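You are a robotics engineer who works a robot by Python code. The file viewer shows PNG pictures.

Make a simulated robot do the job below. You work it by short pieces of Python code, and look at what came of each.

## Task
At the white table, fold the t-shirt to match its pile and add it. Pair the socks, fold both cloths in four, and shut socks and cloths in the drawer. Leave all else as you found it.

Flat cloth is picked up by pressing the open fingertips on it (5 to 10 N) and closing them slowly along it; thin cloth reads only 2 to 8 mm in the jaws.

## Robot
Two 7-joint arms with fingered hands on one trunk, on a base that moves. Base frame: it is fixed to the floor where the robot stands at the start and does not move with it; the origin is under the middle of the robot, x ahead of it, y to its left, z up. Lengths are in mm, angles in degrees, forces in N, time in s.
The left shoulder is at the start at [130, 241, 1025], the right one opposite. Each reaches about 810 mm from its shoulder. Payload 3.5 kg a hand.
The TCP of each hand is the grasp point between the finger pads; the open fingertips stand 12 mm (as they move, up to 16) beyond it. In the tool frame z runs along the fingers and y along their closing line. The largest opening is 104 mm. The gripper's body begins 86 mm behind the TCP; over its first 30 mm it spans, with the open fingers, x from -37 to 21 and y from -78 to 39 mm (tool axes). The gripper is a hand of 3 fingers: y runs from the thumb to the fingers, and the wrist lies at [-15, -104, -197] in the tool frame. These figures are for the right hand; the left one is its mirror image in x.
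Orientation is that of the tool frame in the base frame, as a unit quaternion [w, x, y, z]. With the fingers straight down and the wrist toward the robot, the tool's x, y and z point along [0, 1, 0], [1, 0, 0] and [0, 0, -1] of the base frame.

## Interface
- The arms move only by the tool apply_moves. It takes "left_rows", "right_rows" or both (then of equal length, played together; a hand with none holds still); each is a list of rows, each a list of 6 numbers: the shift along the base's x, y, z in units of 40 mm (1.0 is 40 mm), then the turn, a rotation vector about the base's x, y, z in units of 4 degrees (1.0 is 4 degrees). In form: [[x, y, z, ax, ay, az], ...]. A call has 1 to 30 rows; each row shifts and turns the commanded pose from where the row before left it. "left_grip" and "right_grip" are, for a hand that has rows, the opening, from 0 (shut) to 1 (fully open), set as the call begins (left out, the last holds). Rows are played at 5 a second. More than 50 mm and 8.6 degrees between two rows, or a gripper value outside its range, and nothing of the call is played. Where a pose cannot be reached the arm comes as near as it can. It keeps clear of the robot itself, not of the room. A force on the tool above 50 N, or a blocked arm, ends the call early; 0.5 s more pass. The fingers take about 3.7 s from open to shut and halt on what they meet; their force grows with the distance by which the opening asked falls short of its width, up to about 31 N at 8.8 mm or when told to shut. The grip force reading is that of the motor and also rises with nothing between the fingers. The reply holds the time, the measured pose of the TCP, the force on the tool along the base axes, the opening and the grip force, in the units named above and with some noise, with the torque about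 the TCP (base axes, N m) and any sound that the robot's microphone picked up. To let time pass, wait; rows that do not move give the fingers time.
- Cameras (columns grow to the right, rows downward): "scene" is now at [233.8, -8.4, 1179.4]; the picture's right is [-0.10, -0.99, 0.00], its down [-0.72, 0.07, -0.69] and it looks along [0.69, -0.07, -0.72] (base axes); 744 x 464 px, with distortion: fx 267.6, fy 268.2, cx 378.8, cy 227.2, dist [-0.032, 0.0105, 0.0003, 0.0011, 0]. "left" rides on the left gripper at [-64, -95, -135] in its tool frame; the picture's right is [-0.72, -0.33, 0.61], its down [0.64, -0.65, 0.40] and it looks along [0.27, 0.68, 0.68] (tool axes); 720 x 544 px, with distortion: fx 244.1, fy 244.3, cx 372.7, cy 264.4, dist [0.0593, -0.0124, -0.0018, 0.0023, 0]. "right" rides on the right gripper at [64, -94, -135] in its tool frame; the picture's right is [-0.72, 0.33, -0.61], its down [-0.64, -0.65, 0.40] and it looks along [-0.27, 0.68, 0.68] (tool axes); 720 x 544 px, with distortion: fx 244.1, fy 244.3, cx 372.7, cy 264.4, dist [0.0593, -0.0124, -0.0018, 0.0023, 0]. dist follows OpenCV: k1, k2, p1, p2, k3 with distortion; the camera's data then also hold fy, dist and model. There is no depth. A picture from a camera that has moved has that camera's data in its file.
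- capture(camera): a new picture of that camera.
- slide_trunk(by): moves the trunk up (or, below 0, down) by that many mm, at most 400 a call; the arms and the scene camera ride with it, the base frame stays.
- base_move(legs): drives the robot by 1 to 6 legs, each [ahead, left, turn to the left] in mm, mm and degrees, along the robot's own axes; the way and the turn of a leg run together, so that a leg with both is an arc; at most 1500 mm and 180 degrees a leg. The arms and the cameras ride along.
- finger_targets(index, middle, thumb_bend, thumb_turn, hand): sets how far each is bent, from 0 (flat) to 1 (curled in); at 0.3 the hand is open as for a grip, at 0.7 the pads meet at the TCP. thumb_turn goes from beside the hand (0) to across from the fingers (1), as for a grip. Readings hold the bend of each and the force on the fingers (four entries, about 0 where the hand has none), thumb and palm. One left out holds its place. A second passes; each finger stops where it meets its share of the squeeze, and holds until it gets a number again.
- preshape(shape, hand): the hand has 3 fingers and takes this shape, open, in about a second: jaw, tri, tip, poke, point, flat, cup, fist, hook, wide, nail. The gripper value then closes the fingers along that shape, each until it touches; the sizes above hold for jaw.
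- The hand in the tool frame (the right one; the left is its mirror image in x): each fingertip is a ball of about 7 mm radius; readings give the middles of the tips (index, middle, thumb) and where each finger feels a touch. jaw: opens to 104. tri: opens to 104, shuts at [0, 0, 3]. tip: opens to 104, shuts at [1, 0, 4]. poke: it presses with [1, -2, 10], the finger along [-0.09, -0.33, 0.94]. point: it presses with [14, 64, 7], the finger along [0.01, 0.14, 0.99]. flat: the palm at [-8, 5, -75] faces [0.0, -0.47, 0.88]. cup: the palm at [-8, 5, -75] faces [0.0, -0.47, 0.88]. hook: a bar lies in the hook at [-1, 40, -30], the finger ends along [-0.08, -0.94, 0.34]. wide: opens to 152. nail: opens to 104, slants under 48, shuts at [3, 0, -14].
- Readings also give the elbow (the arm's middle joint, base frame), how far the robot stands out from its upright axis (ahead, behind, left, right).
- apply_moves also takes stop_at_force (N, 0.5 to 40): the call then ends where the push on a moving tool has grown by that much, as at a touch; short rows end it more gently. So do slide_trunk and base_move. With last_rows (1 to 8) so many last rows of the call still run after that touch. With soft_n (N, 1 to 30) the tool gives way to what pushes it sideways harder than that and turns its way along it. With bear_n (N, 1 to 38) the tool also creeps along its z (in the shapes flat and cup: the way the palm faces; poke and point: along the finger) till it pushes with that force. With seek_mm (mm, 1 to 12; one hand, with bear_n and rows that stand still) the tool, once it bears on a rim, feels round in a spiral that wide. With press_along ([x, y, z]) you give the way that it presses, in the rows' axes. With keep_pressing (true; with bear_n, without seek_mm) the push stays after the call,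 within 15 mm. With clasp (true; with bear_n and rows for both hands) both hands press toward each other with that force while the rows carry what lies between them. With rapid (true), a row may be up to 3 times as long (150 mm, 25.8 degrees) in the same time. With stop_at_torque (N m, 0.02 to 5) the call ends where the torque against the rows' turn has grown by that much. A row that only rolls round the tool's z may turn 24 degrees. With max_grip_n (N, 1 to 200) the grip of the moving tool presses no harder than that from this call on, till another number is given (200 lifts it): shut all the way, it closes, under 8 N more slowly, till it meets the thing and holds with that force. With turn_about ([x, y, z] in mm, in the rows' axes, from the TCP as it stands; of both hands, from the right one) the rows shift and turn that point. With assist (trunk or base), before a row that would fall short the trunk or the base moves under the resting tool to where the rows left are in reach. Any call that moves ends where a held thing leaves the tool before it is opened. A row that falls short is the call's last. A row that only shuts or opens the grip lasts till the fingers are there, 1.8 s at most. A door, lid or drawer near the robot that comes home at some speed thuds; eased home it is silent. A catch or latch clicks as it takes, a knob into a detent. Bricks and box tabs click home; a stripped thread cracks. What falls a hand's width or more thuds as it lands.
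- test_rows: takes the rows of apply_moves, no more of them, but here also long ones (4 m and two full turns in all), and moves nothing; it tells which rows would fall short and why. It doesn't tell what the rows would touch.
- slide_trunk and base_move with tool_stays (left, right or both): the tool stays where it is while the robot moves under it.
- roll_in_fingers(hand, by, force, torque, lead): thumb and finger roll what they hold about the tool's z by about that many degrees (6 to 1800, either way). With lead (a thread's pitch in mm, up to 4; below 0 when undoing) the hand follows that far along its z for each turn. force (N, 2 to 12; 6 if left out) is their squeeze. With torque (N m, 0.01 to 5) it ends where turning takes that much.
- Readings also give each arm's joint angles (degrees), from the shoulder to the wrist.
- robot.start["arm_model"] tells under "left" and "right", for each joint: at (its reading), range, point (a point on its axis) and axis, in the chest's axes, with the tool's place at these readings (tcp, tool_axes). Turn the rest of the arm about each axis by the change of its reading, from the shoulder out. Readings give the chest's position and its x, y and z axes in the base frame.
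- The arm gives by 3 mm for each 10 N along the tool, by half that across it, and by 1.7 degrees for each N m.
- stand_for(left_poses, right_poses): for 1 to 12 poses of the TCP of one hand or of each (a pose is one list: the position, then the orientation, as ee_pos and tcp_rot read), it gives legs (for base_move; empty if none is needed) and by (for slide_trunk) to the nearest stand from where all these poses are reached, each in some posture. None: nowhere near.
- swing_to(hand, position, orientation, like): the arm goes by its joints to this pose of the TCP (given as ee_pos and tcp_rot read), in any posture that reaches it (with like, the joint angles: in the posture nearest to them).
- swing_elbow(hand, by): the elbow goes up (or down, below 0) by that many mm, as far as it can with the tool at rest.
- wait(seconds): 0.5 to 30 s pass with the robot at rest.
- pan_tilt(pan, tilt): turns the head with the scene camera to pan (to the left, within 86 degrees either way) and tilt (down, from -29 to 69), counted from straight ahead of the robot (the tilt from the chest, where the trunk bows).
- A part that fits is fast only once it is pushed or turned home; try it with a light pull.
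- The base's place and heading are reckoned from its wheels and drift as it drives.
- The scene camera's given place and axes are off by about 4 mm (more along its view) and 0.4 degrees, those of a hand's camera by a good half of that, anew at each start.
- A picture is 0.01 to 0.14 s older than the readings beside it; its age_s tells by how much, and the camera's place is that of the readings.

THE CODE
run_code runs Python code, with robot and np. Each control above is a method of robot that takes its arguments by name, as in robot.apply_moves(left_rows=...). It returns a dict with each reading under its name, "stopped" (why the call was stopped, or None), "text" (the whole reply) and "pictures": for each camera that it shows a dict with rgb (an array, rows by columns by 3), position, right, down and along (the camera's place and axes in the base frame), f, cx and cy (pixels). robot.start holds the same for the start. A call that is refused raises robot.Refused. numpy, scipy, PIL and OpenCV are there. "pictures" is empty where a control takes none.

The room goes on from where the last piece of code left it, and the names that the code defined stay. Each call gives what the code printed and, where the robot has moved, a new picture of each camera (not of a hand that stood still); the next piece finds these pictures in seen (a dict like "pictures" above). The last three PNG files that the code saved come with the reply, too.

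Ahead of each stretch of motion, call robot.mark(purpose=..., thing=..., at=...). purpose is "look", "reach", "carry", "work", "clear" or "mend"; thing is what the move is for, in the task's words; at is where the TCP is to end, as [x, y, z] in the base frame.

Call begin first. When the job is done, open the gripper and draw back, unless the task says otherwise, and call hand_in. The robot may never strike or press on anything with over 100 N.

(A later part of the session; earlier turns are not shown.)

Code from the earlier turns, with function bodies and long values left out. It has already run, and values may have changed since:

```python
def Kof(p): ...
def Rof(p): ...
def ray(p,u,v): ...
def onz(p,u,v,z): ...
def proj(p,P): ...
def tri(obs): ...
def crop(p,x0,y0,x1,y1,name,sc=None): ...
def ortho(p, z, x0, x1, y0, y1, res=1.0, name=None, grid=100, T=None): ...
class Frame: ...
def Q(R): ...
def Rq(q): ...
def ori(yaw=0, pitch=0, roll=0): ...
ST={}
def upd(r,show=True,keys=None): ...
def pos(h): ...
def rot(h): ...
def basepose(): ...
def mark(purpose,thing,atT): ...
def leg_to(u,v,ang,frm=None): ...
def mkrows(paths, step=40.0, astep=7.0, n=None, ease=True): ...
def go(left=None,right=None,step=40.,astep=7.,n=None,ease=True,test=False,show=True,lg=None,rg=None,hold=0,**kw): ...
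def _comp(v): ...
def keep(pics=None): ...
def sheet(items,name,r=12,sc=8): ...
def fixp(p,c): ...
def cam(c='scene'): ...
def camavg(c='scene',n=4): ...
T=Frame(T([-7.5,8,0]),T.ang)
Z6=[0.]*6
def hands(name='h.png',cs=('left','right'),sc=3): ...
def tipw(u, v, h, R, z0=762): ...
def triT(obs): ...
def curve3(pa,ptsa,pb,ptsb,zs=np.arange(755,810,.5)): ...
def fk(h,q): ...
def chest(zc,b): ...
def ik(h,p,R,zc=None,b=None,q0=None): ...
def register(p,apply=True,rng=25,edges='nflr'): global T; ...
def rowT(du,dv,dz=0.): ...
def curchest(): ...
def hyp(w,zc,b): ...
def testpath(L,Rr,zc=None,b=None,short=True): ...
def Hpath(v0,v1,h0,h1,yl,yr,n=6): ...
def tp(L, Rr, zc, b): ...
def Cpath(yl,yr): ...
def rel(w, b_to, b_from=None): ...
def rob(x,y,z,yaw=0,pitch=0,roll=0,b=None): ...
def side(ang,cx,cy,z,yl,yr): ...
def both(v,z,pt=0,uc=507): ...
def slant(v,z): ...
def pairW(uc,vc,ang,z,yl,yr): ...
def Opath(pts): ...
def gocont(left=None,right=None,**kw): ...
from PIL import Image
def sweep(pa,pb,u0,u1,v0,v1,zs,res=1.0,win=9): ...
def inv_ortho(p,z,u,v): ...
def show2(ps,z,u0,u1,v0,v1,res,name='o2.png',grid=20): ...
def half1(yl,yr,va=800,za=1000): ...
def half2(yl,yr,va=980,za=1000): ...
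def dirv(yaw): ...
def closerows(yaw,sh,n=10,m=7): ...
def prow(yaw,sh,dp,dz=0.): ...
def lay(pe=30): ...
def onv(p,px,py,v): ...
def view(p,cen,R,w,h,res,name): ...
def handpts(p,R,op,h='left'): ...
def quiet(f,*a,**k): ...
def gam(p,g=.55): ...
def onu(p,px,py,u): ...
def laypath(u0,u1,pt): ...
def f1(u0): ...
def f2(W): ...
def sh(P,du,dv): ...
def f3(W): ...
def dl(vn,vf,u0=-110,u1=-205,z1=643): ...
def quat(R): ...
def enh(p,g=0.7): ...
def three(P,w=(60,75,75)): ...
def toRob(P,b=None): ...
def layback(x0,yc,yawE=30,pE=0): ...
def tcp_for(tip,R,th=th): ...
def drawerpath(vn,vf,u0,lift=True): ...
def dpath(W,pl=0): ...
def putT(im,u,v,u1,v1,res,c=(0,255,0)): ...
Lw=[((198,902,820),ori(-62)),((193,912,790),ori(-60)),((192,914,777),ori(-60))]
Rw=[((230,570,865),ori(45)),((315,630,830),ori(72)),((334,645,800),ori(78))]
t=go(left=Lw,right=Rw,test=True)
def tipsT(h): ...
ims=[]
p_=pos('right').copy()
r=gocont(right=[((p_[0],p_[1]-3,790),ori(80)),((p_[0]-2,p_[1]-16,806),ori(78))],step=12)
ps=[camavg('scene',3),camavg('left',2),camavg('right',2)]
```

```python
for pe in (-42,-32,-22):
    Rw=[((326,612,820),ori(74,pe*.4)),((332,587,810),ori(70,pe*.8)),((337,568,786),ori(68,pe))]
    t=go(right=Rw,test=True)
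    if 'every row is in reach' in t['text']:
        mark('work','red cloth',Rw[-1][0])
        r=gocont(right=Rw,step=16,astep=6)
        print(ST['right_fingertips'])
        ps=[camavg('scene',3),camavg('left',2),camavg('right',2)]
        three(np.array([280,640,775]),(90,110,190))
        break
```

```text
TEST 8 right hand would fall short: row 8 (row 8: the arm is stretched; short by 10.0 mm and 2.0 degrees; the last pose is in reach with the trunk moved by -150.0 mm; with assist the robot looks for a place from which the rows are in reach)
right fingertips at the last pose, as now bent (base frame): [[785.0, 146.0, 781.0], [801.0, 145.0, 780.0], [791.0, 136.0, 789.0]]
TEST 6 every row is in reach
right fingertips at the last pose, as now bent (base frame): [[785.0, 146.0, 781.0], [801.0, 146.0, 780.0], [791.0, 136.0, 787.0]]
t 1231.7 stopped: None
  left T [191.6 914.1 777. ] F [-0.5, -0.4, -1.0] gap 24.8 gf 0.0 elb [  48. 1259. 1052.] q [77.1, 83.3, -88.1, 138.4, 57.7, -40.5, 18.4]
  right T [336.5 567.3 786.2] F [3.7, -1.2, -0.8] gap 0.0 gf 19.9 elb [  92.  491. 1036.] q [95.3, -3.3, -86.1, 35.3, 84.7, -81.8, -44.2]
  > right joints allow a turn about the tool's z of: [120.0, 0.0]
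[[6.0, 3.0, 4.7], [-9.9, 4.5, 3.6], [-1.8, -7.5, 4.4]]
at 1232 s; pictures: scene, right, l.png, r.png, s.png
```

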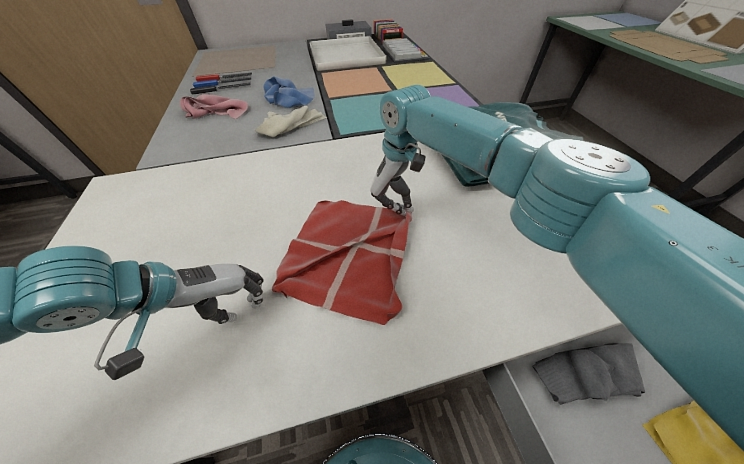

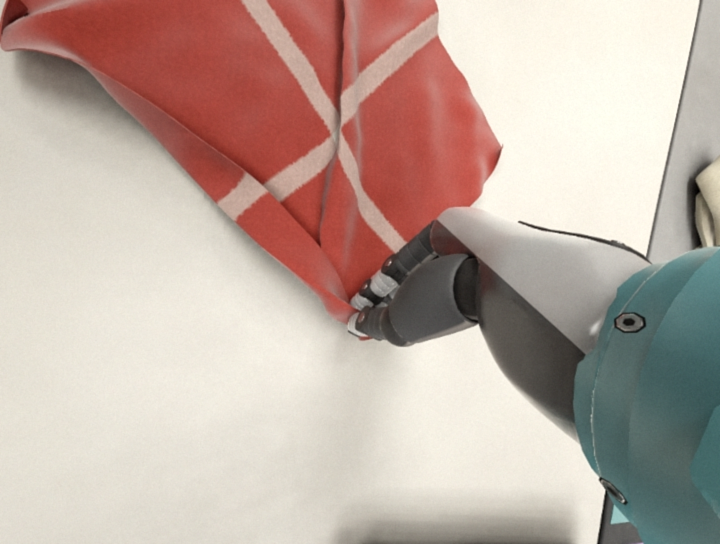

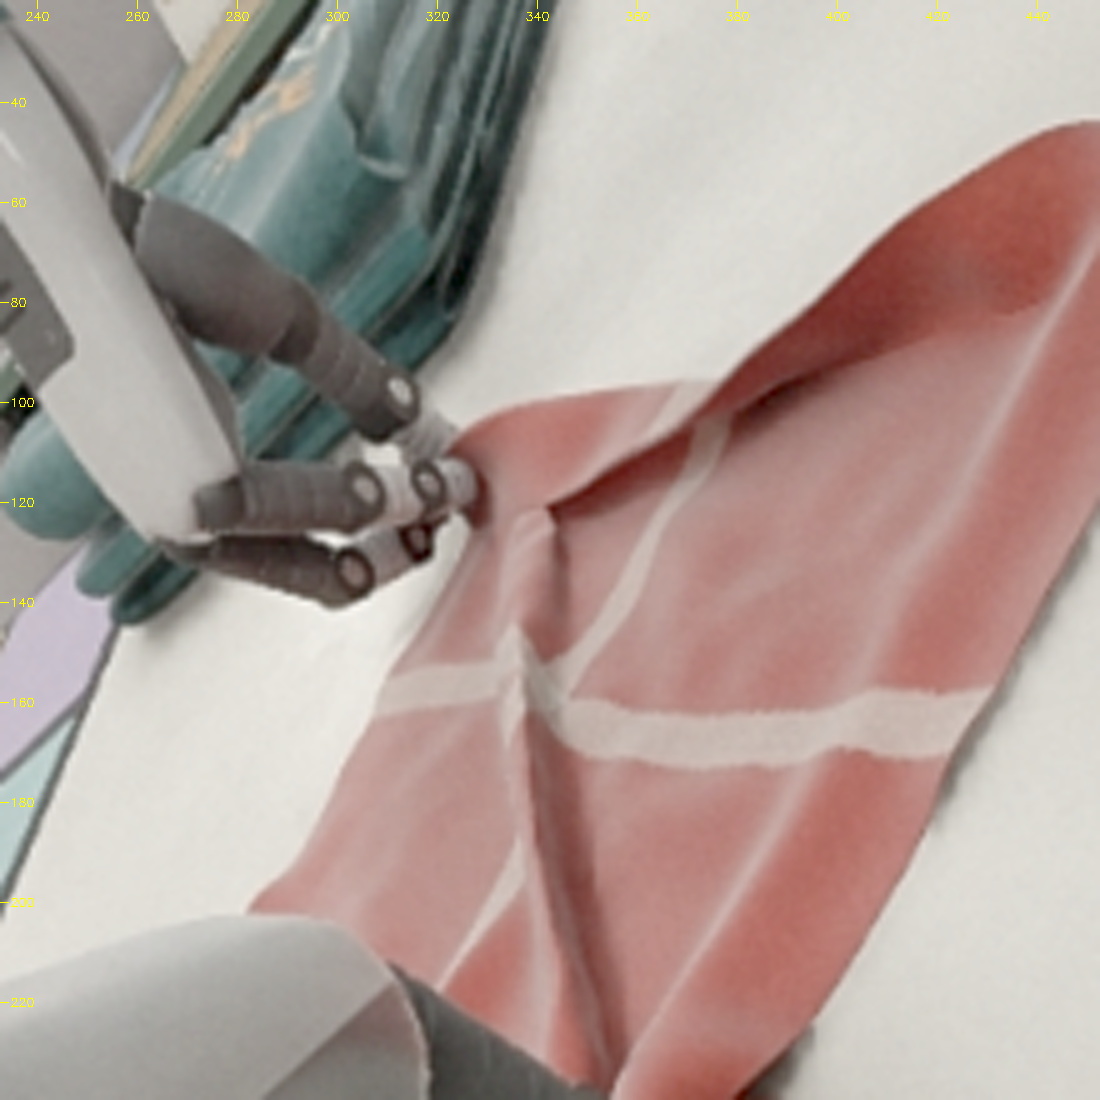

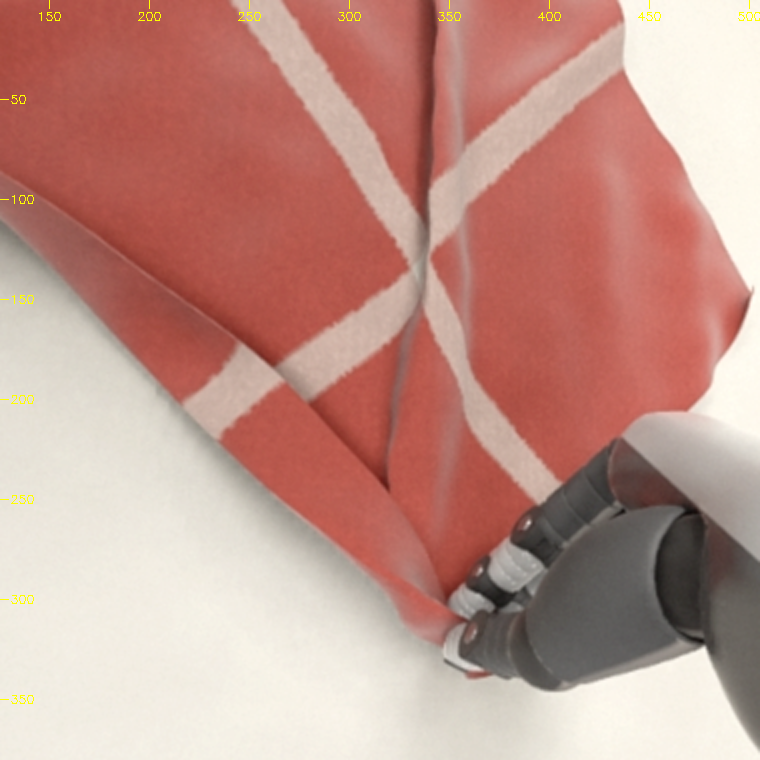

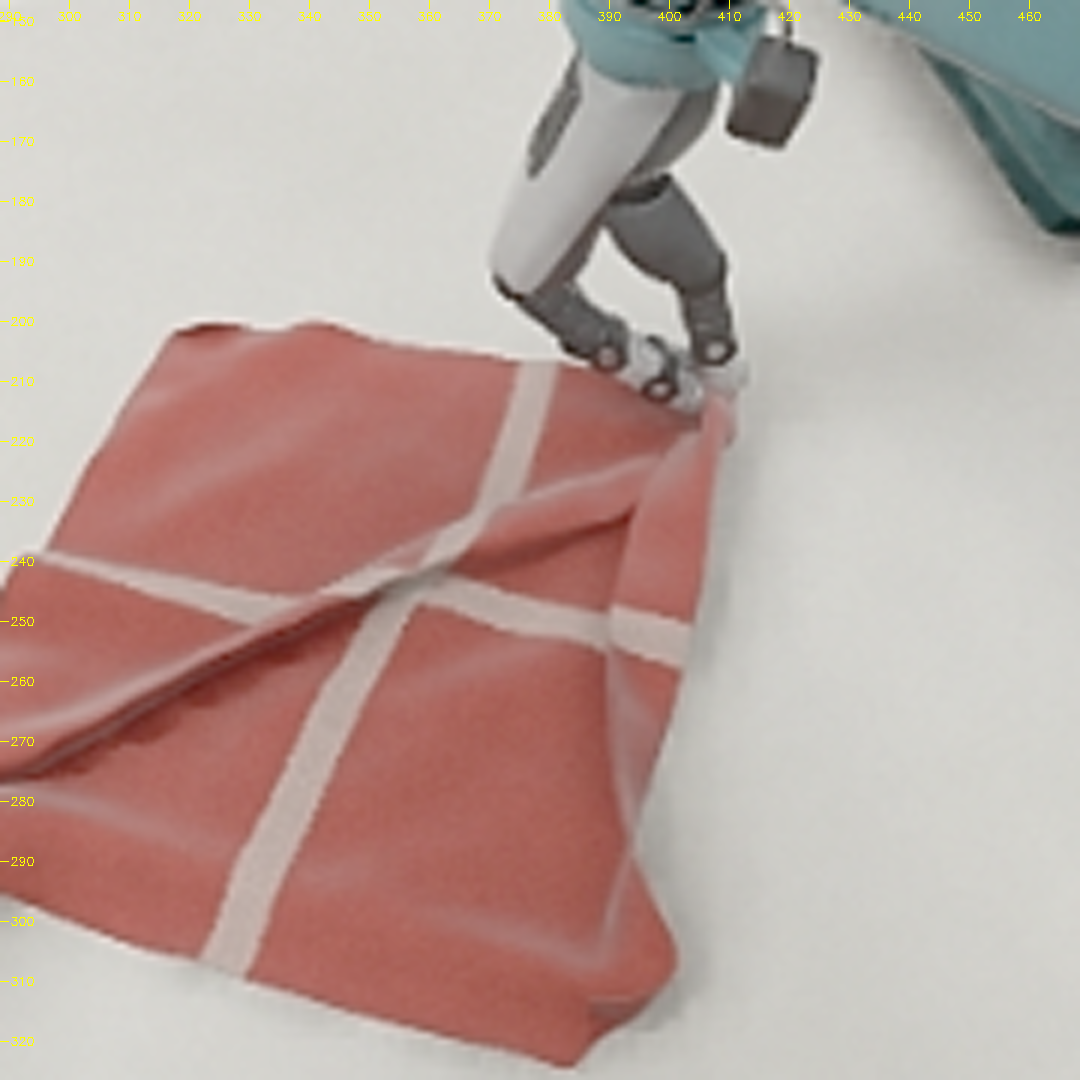

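```python
show2(ps,763,70,470,520,920,0.7,'o2.png',grid=50)
crop(enh(ps[1],0.55),320,190,440,310,'l.png')
```

```text
at 1232 s; pictures: o2.png, l.png
```

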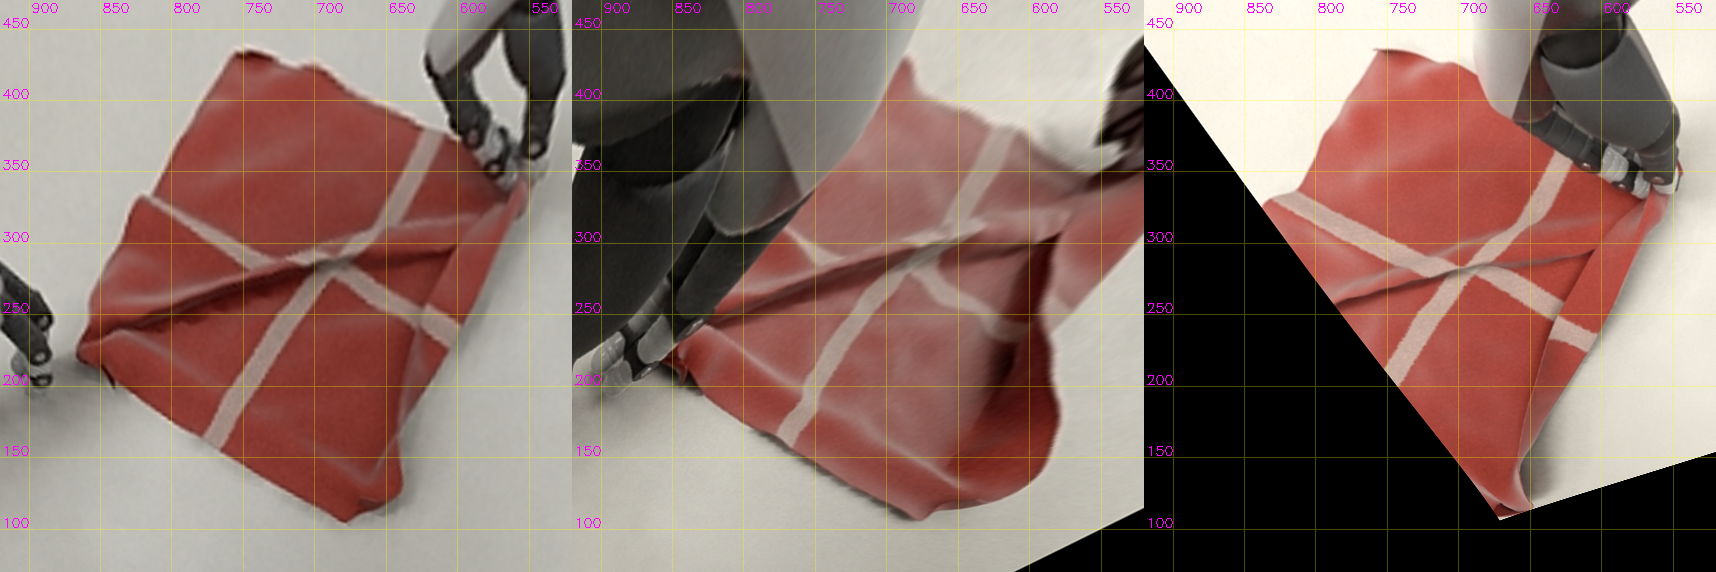

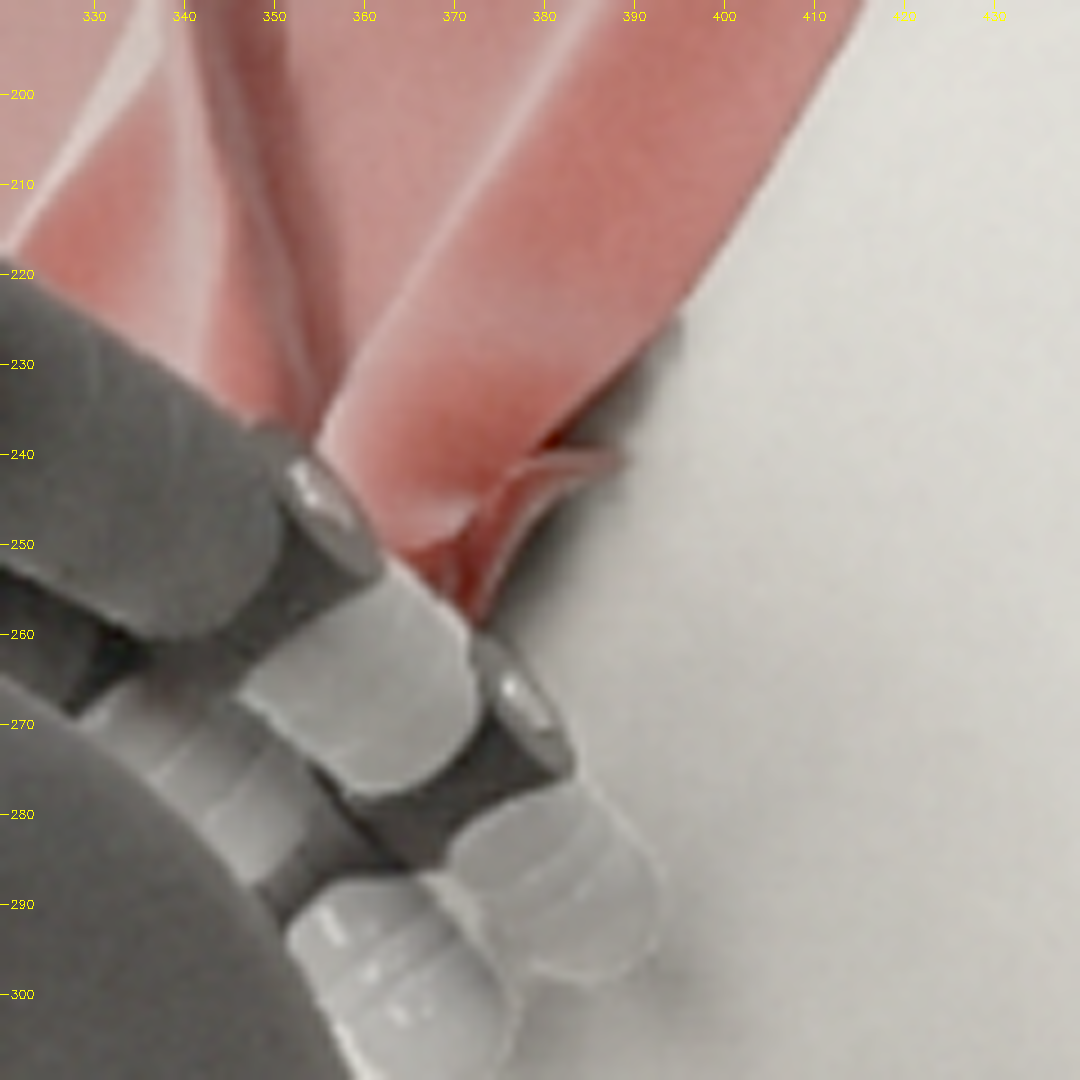

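```python
Lw=[((205,900,815),ori(-62)),((320,790,830),ori(-68)),((385,718,800),ori(-72)),((388,714,779),ori(-72))]
t=go(left=Lw,test=True)
if 'every row is in reach' in t['text']:
    mark('reach','red cloth',Lw[-1][0])
    r=go(left=Lw,step=35,show=False)
    r=robot.apply_moves(left_rows=[Z6]*3,bear_n=5,keep_pressing=True); upd(r,False); print(pos('left'),r['left_force'],r['stopped'])
    mark('work','red cloth',(325,525,776))
    r=gocont(right=[((337,566,777),ori(68,-24))],step=8,show=False)
    r=robot.apply_moves(right_rows=[Z6]*3,right_grip=0.2); upd(r,False); print(pos('right'),r['right_force'],ST['right_fingertips'],tipsT('right'))
    ps=[camavg('scene',3),camavg('left',2),camavg('right',2)]
    three(np.array([320,580,775]),(70,90,130))
```

```text
TEST 10 every row is in reach
left fingertips at the last pose, as now bent (base frame): [[803.0, 280.0, 775.0], [817.0, 289.0, 775.0], [785.0, 317.0, 776.0]]
[388.33531445 713.86395757 772.5       ] [-1.2, -0.8, 1.2] None
[337.35889981 566.65694297 779.1       ] [3.4, -1.6, 3.9] [[5.9, 17.2, 4.6], [-10.8, 18.1, 4.2], [0.1, -18.5, 2.9]] [array([337.13448757, 581.768346  , 767.99121351]), array([352.98830246, 576.42856817, 768.04888631]), array([330.46914606, 549.90048039, 783.83521439])]
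at 1241 s; pictures: scene, right, left, l.png, r.png, s.png
```

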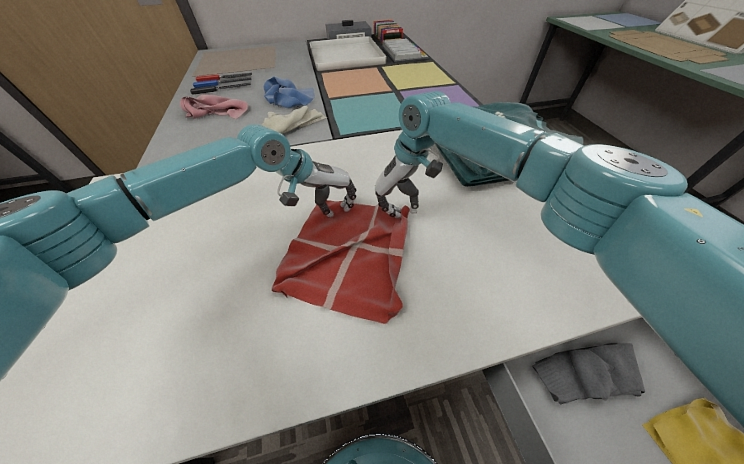

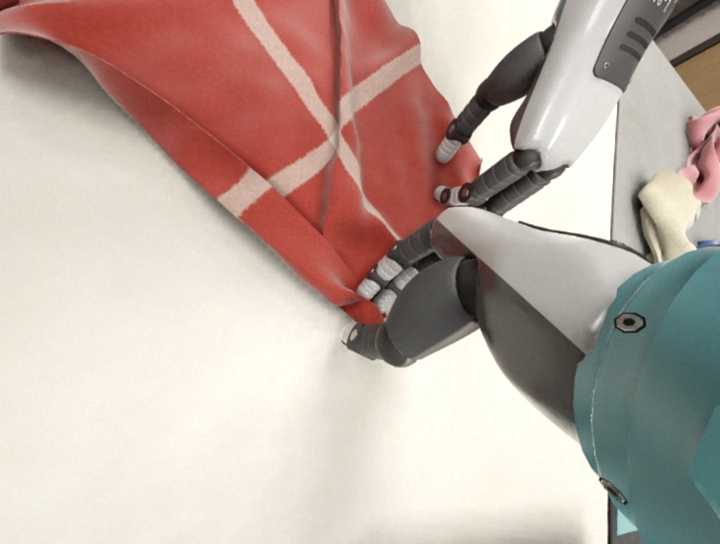

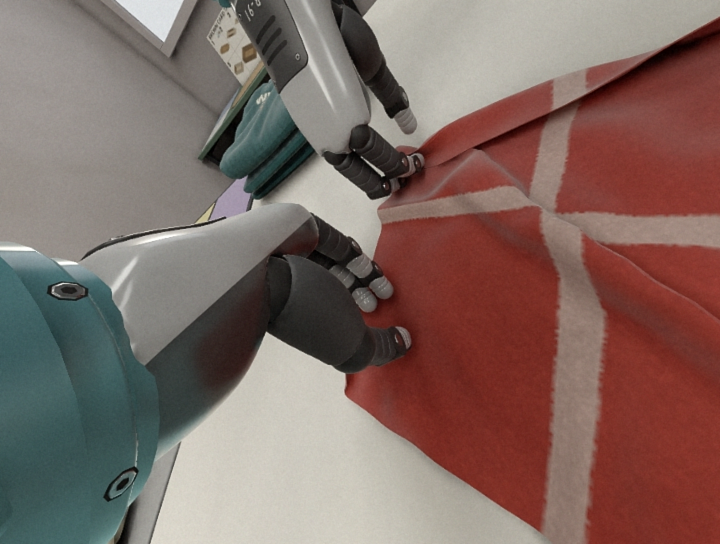

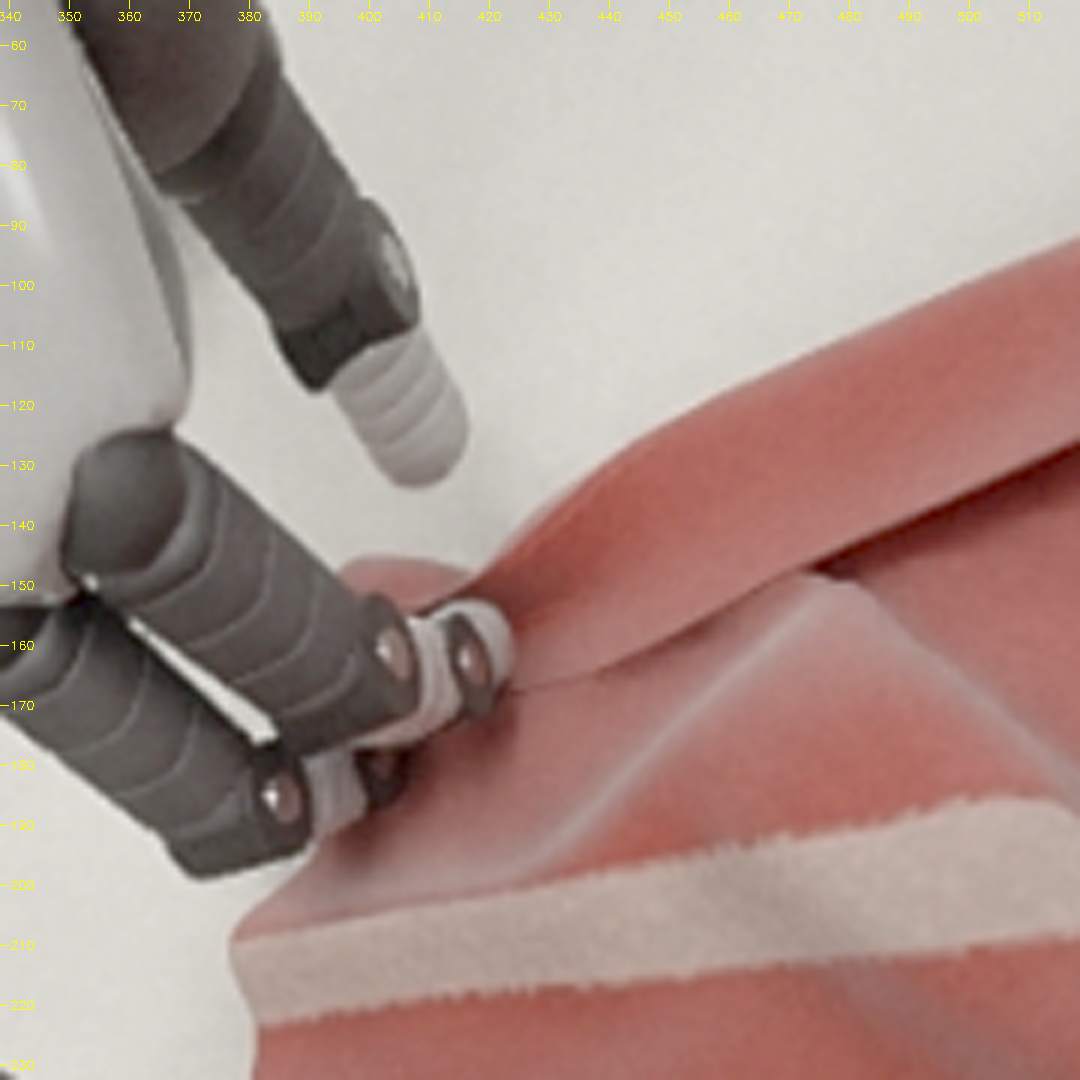

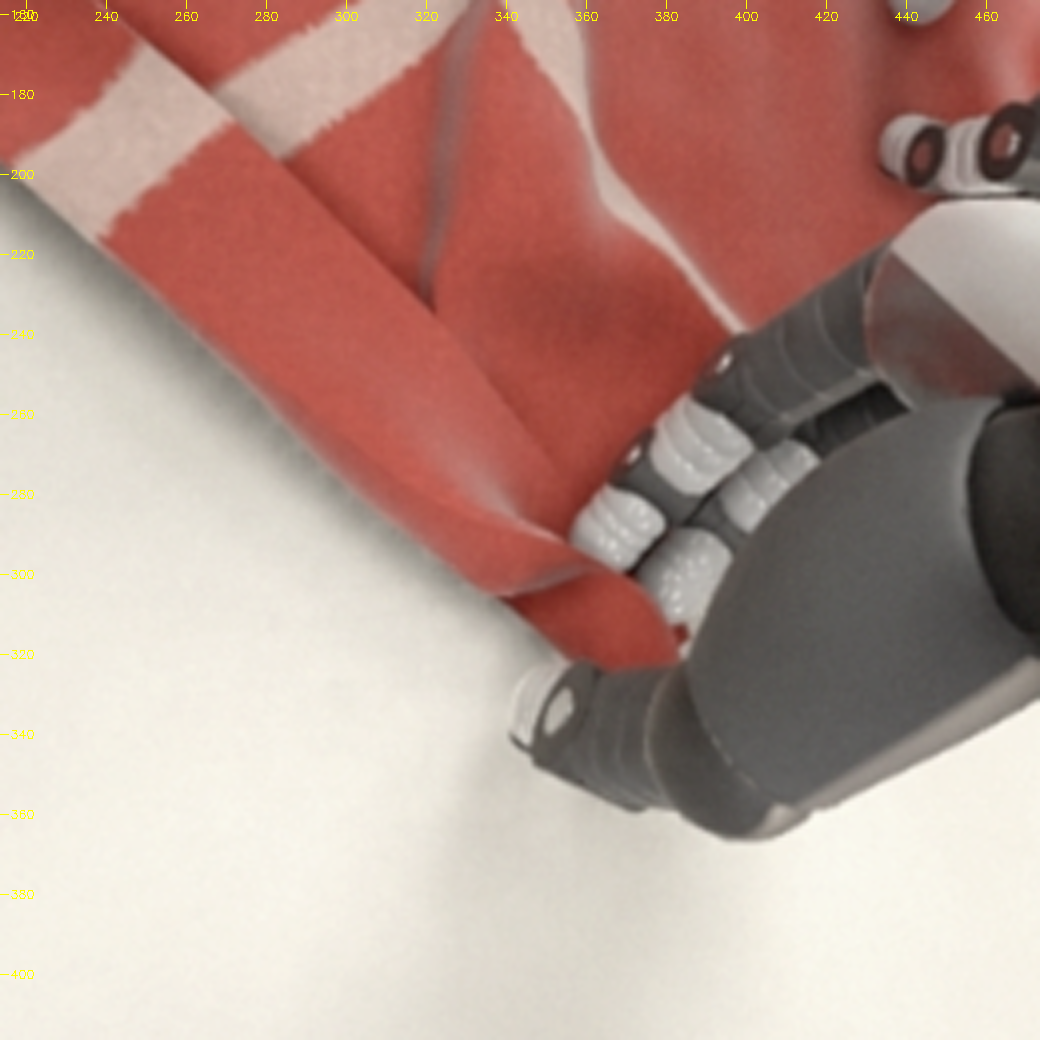

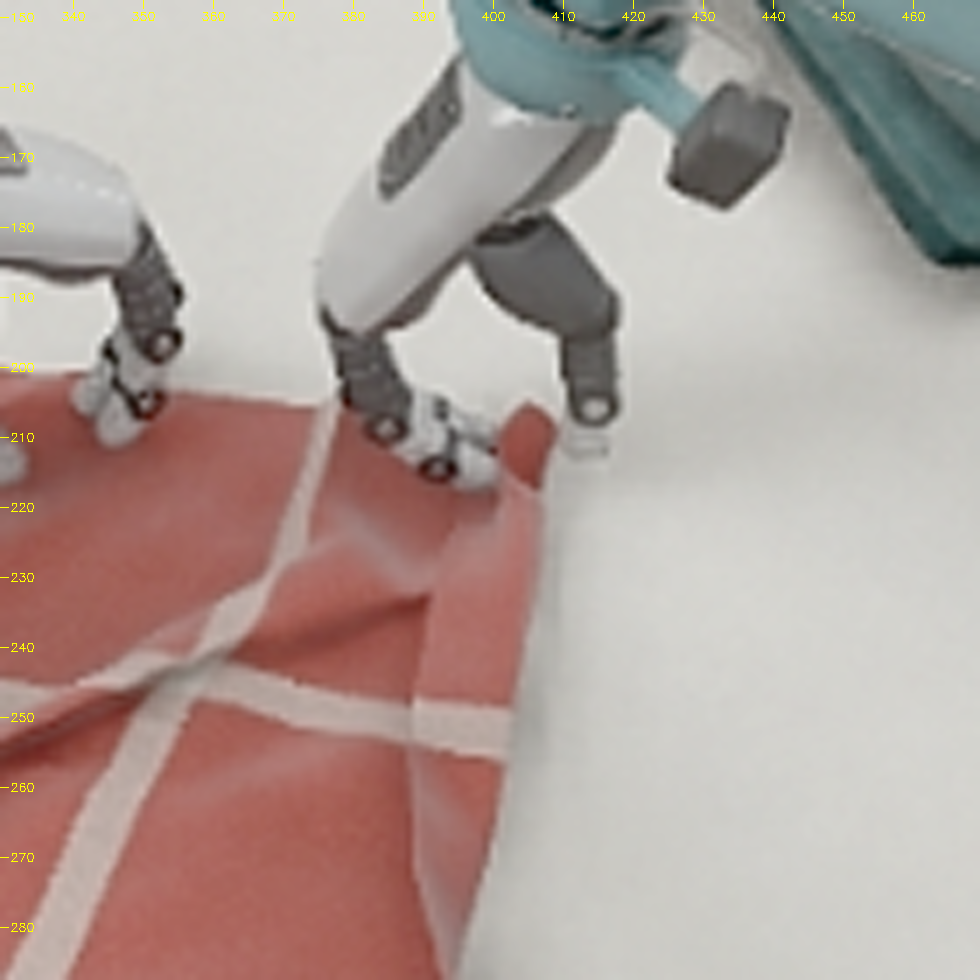

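```python
print(ST['left_force'])
r=go(right=[((330,548,780),ori(68,-24)),((312,505,780),ori(68,-24)),((305,492,795),ori(66,-18))],step=10)
ps=[camavg('scene',3),camavg('left',2),camavg('right',2)]
show2(ps,763,70,470,480,900,0.7,'o2.png',grid=50)
```

```text
[-0.6, -0.6, 4.1]
t 1243.8 stopped: None
  left T [388.  712.8 772.2] F [-1.2, -1.3, 5.7] gap 26.6 gf 0.0 elb [ 203. 1041.  996.] q [85.7, 29.7, -80.5, 74.6, 84.7, -49.8, -17.0]
  right T [305.3 491.4 792.6] F [3.0, -1.2, -1.1] gap 22.0 gf 0.1 elb [  41.  357. 1023.] q [91.9, 23.8, -80.7, 64.9, 90.6, -75.1, -42.6]
  > left_still pressing with: 5
  > right joints allow a turn about the tool's z of: [170.0, -30.0]
at 1244 s; pictures: scene, right, o2.png
```

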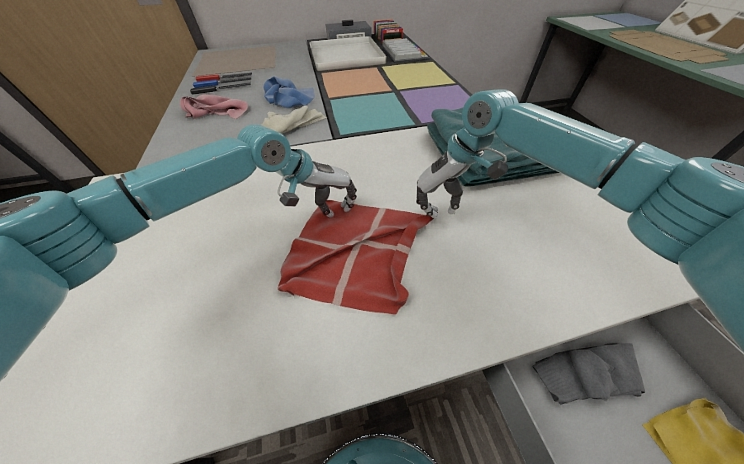

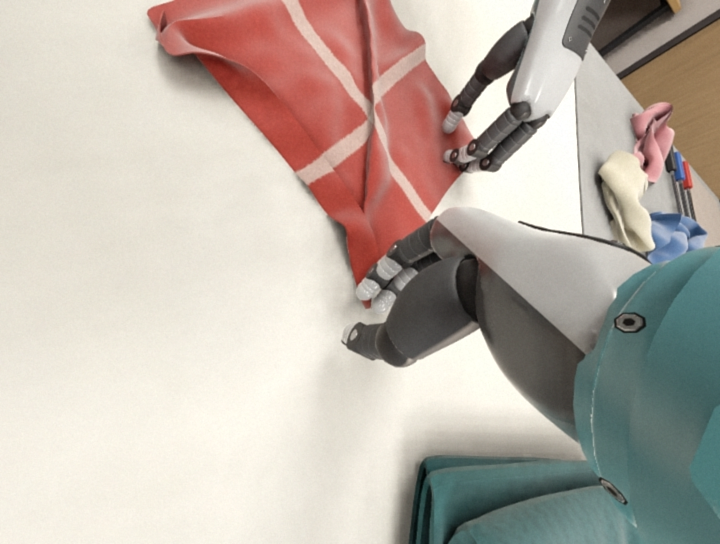

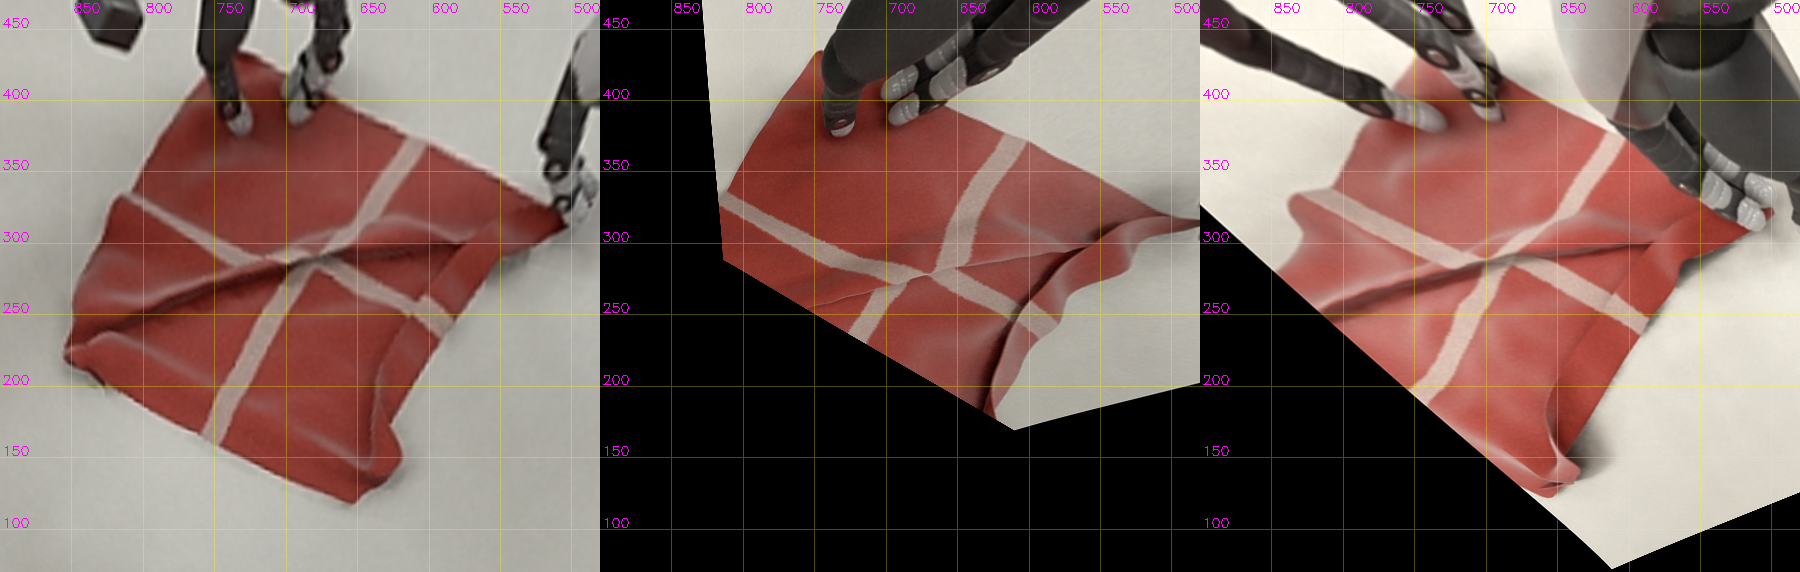

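```python
Rw=[((298,492,825),ori(62,-12)),((225,600,835),ori(48,-4)),((175,672,805),ori(40)),((172,675,778),ori(40))]
t=go(right=Rw,test=True)
if 'every row is in reach' in t['text']:
    mark('reach','red cloth',Rw[-1][0])
    r=go(right=Rw,step=32,rg=0.04,show=False); print(r['stopped'],r['right_force'])
    mark('work','red cloth',(152,660,773))
    r=robot.apply_moves(left_rows=[Z6]*2+[rowT(3.4,1.6)]*6+[Z6],right_rows=[Z6]*2+[rowT(-3.2,-2.2)]*6+[Z6],bear_n=5); upd(r)
    ps=[camavg('scene',3),camavg('left',2),camavg('right',2)]
    show2(ps,763,70,470,480,900,0.7,'o2.png',grid=50)
```

```text
TEST 9 every row is in reach
right fingertips at the last pose, as now bent (base frame): [[606.0, 216.0, 774.0], [620.0, 207.0, 774.0], [592.0, 184.0, 775.0]]
None [1.4, -0.4, -0.2]
t 1249.0 stopped: None
  left T [407.8 722.3 772.3] F [-2.5, -1.3, 5.8] gap 25.9 gf 0.0 elb [ 204. 1034.  996.] q [85.3, 28.4, -78.6, 68.3, 88.0, -51.0, -23.7]
  right T [153.6 663.4 772.3] F [3.9, 1.2, 7.2] gap 3.2 gf 0.0 elb [-12. 321. 966.] q [78.3, 33.9, -86.8, 125.5, 43.0, -63.3, 40.3]
  > right_touch: [-, -, [3.4, -12.3, 12.6]]
  > left joints allow a turn about the tool's z of: [30.0, -140.0]
  > right joints allow a turn about the tool's z of: [120.0, -210.0]
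at 1249 s; pictures: scene, right, left, o2.png
```

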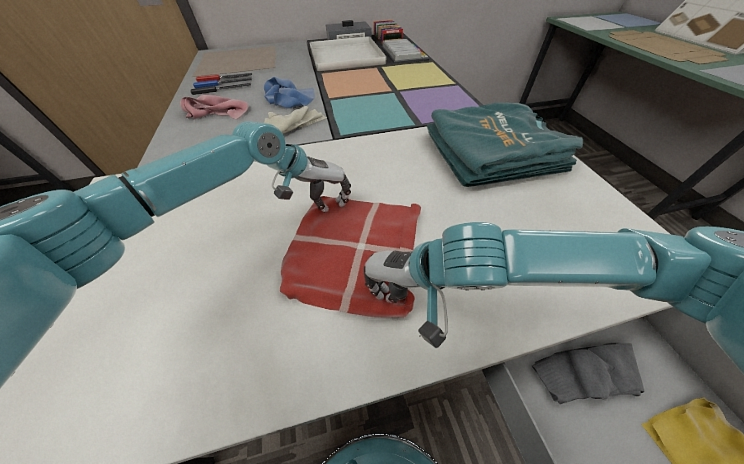

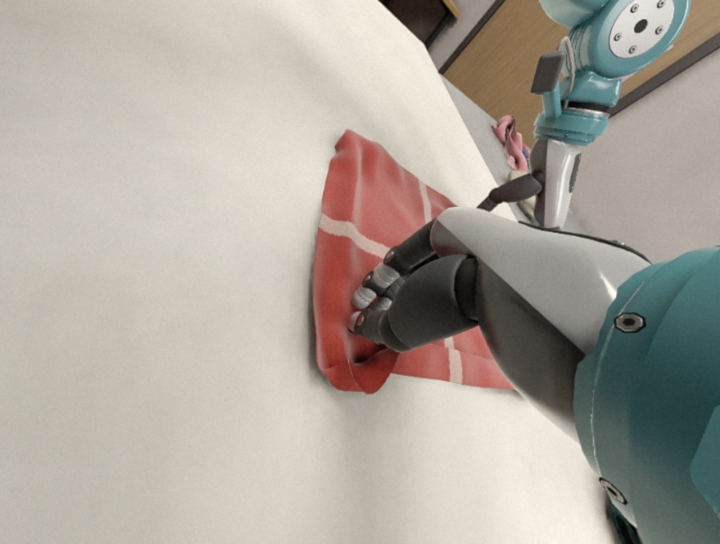

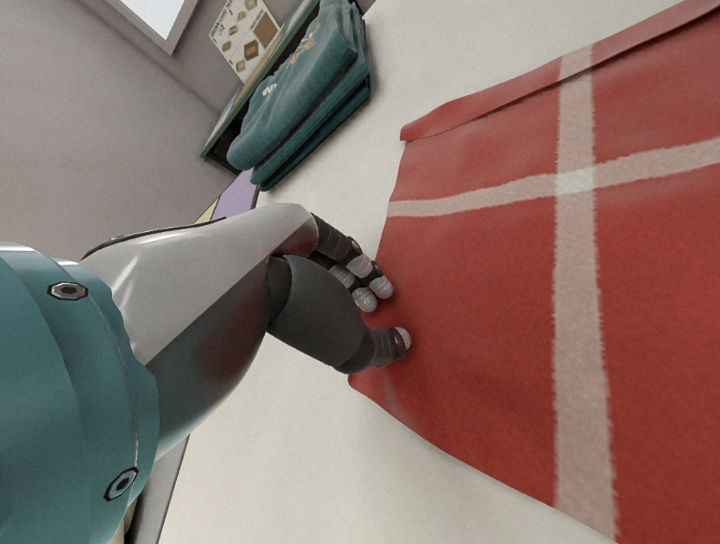

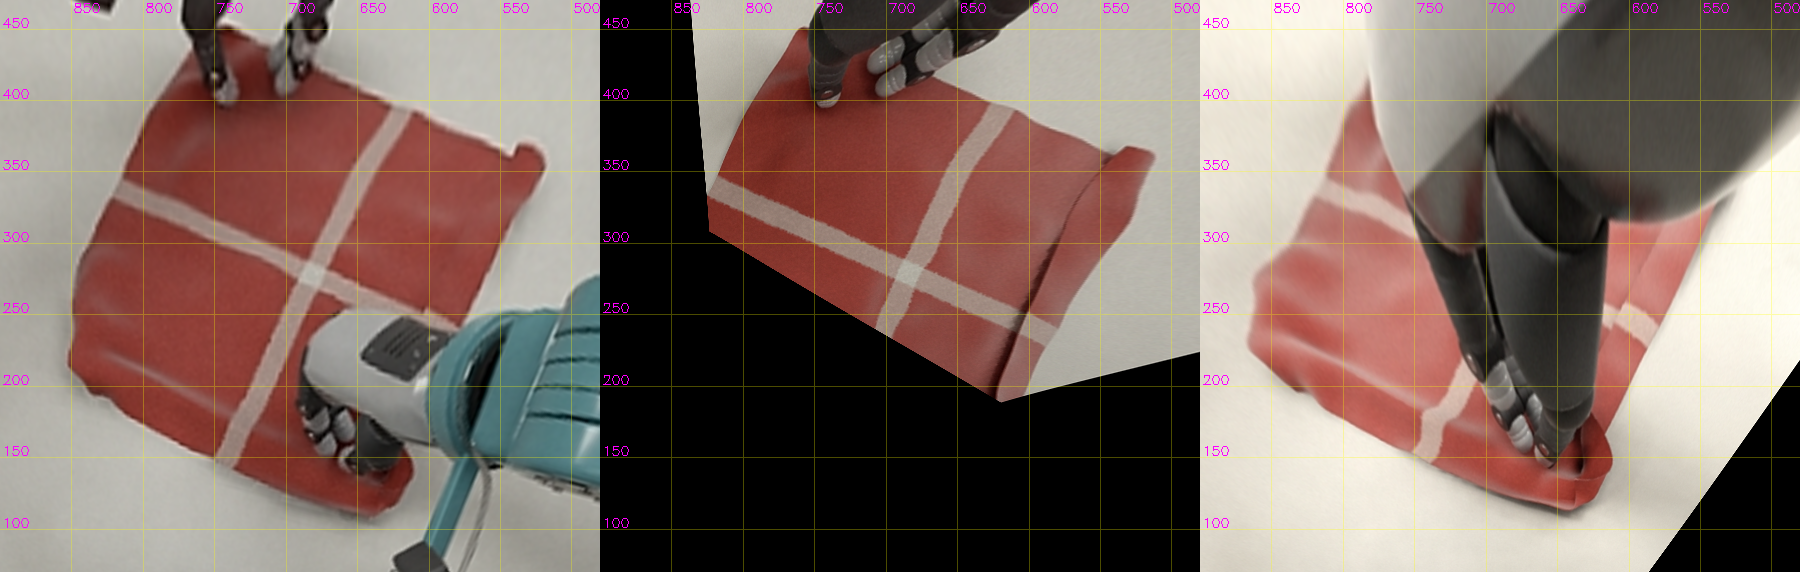

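```python
pL=pos('left').copy(); pR=pos('right').copy()
Lw=[((pL[0],pL[1],792),ori(-70)),((365,775,812),ori(-45)),((323,807,800),ori(-26)),((320,809,778),ori(-24))]
Rw=[((pR[0]+3,pR[1]+3,795),ori(38)),((200,660,822),ori(10)),((255,635,805),ori(-16,1)),((258,632,775),ori(-18,1))]
t=go(left=Lw,right=Rw,test=True)
if 'every row is in reach' in t['text']:
    mark('reach','red cloth',Lw[-1][0])
    r=go(left=Lw[:1],right=Rw[:1],step=20,show=False)
    r=go(left=Lw[1:3],right=Rw[1:3],step=22,astep=6,lg=0.55,rg=0.95)
    ps=[camavg('scene',3),camavg('left',2),camavg('right',2)]
    show2(ps,763,70,470,480,900,0.7,'o2.png',grid=50)
    print(tipsT('left'),tipsT('right'))
```

```text
TEST 11 every row is in reach
left fingertips at the last pose, as now bent (base frame): [[723.0, 363.0, 771.0], [724.0, 380.0, 771.0], [684.0, 374.0, 772.0]]
right fingertips at the last pose, as now bent (base frame): [[705.0, 188.0, 768.0], [705.0, 171.0, 768.0], [688.0, 181.0, 769.0]]
t 1252.4 stopped: None
  left T [323.  806.5 800.4] F [0.1, 0.8, -0.5] gap 56.9 gf 0.1 elb [ 169. 1138. 1006.] q [83.4, 49.4, -81.4, 117.5, 42.6, -69.8, 62.1]
  right T [255.6 636.  804.8] F [0.7, 1.8, 1.0] gap 99.0 gf 0.1 elb [ 42. 394. 962.] q [79.8, 16.7, -79.6, 108.8, 30.1, -97.3, 83.6]
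  > left joints allow a turn about the tool's z of: [200.0, -120.0]
  > right joints allow a turn about the tool's z of: [100.0, -220.0]
[array([351.50052012, 786.11546426, 797.31988447]), array([360.568051  , 800.605333  , 796.48108324]), array([289.58789408, 822.96541267, 796.88625063])] [array([310.95014387, 625.79150887, 802.11185434]), array([306.66972138, 609.64601189, 801.65260424]), array([201.18959171, 652.36892059, 801.49348866])]
at 1252 s; pictures: scene, right, left, o2.png
```

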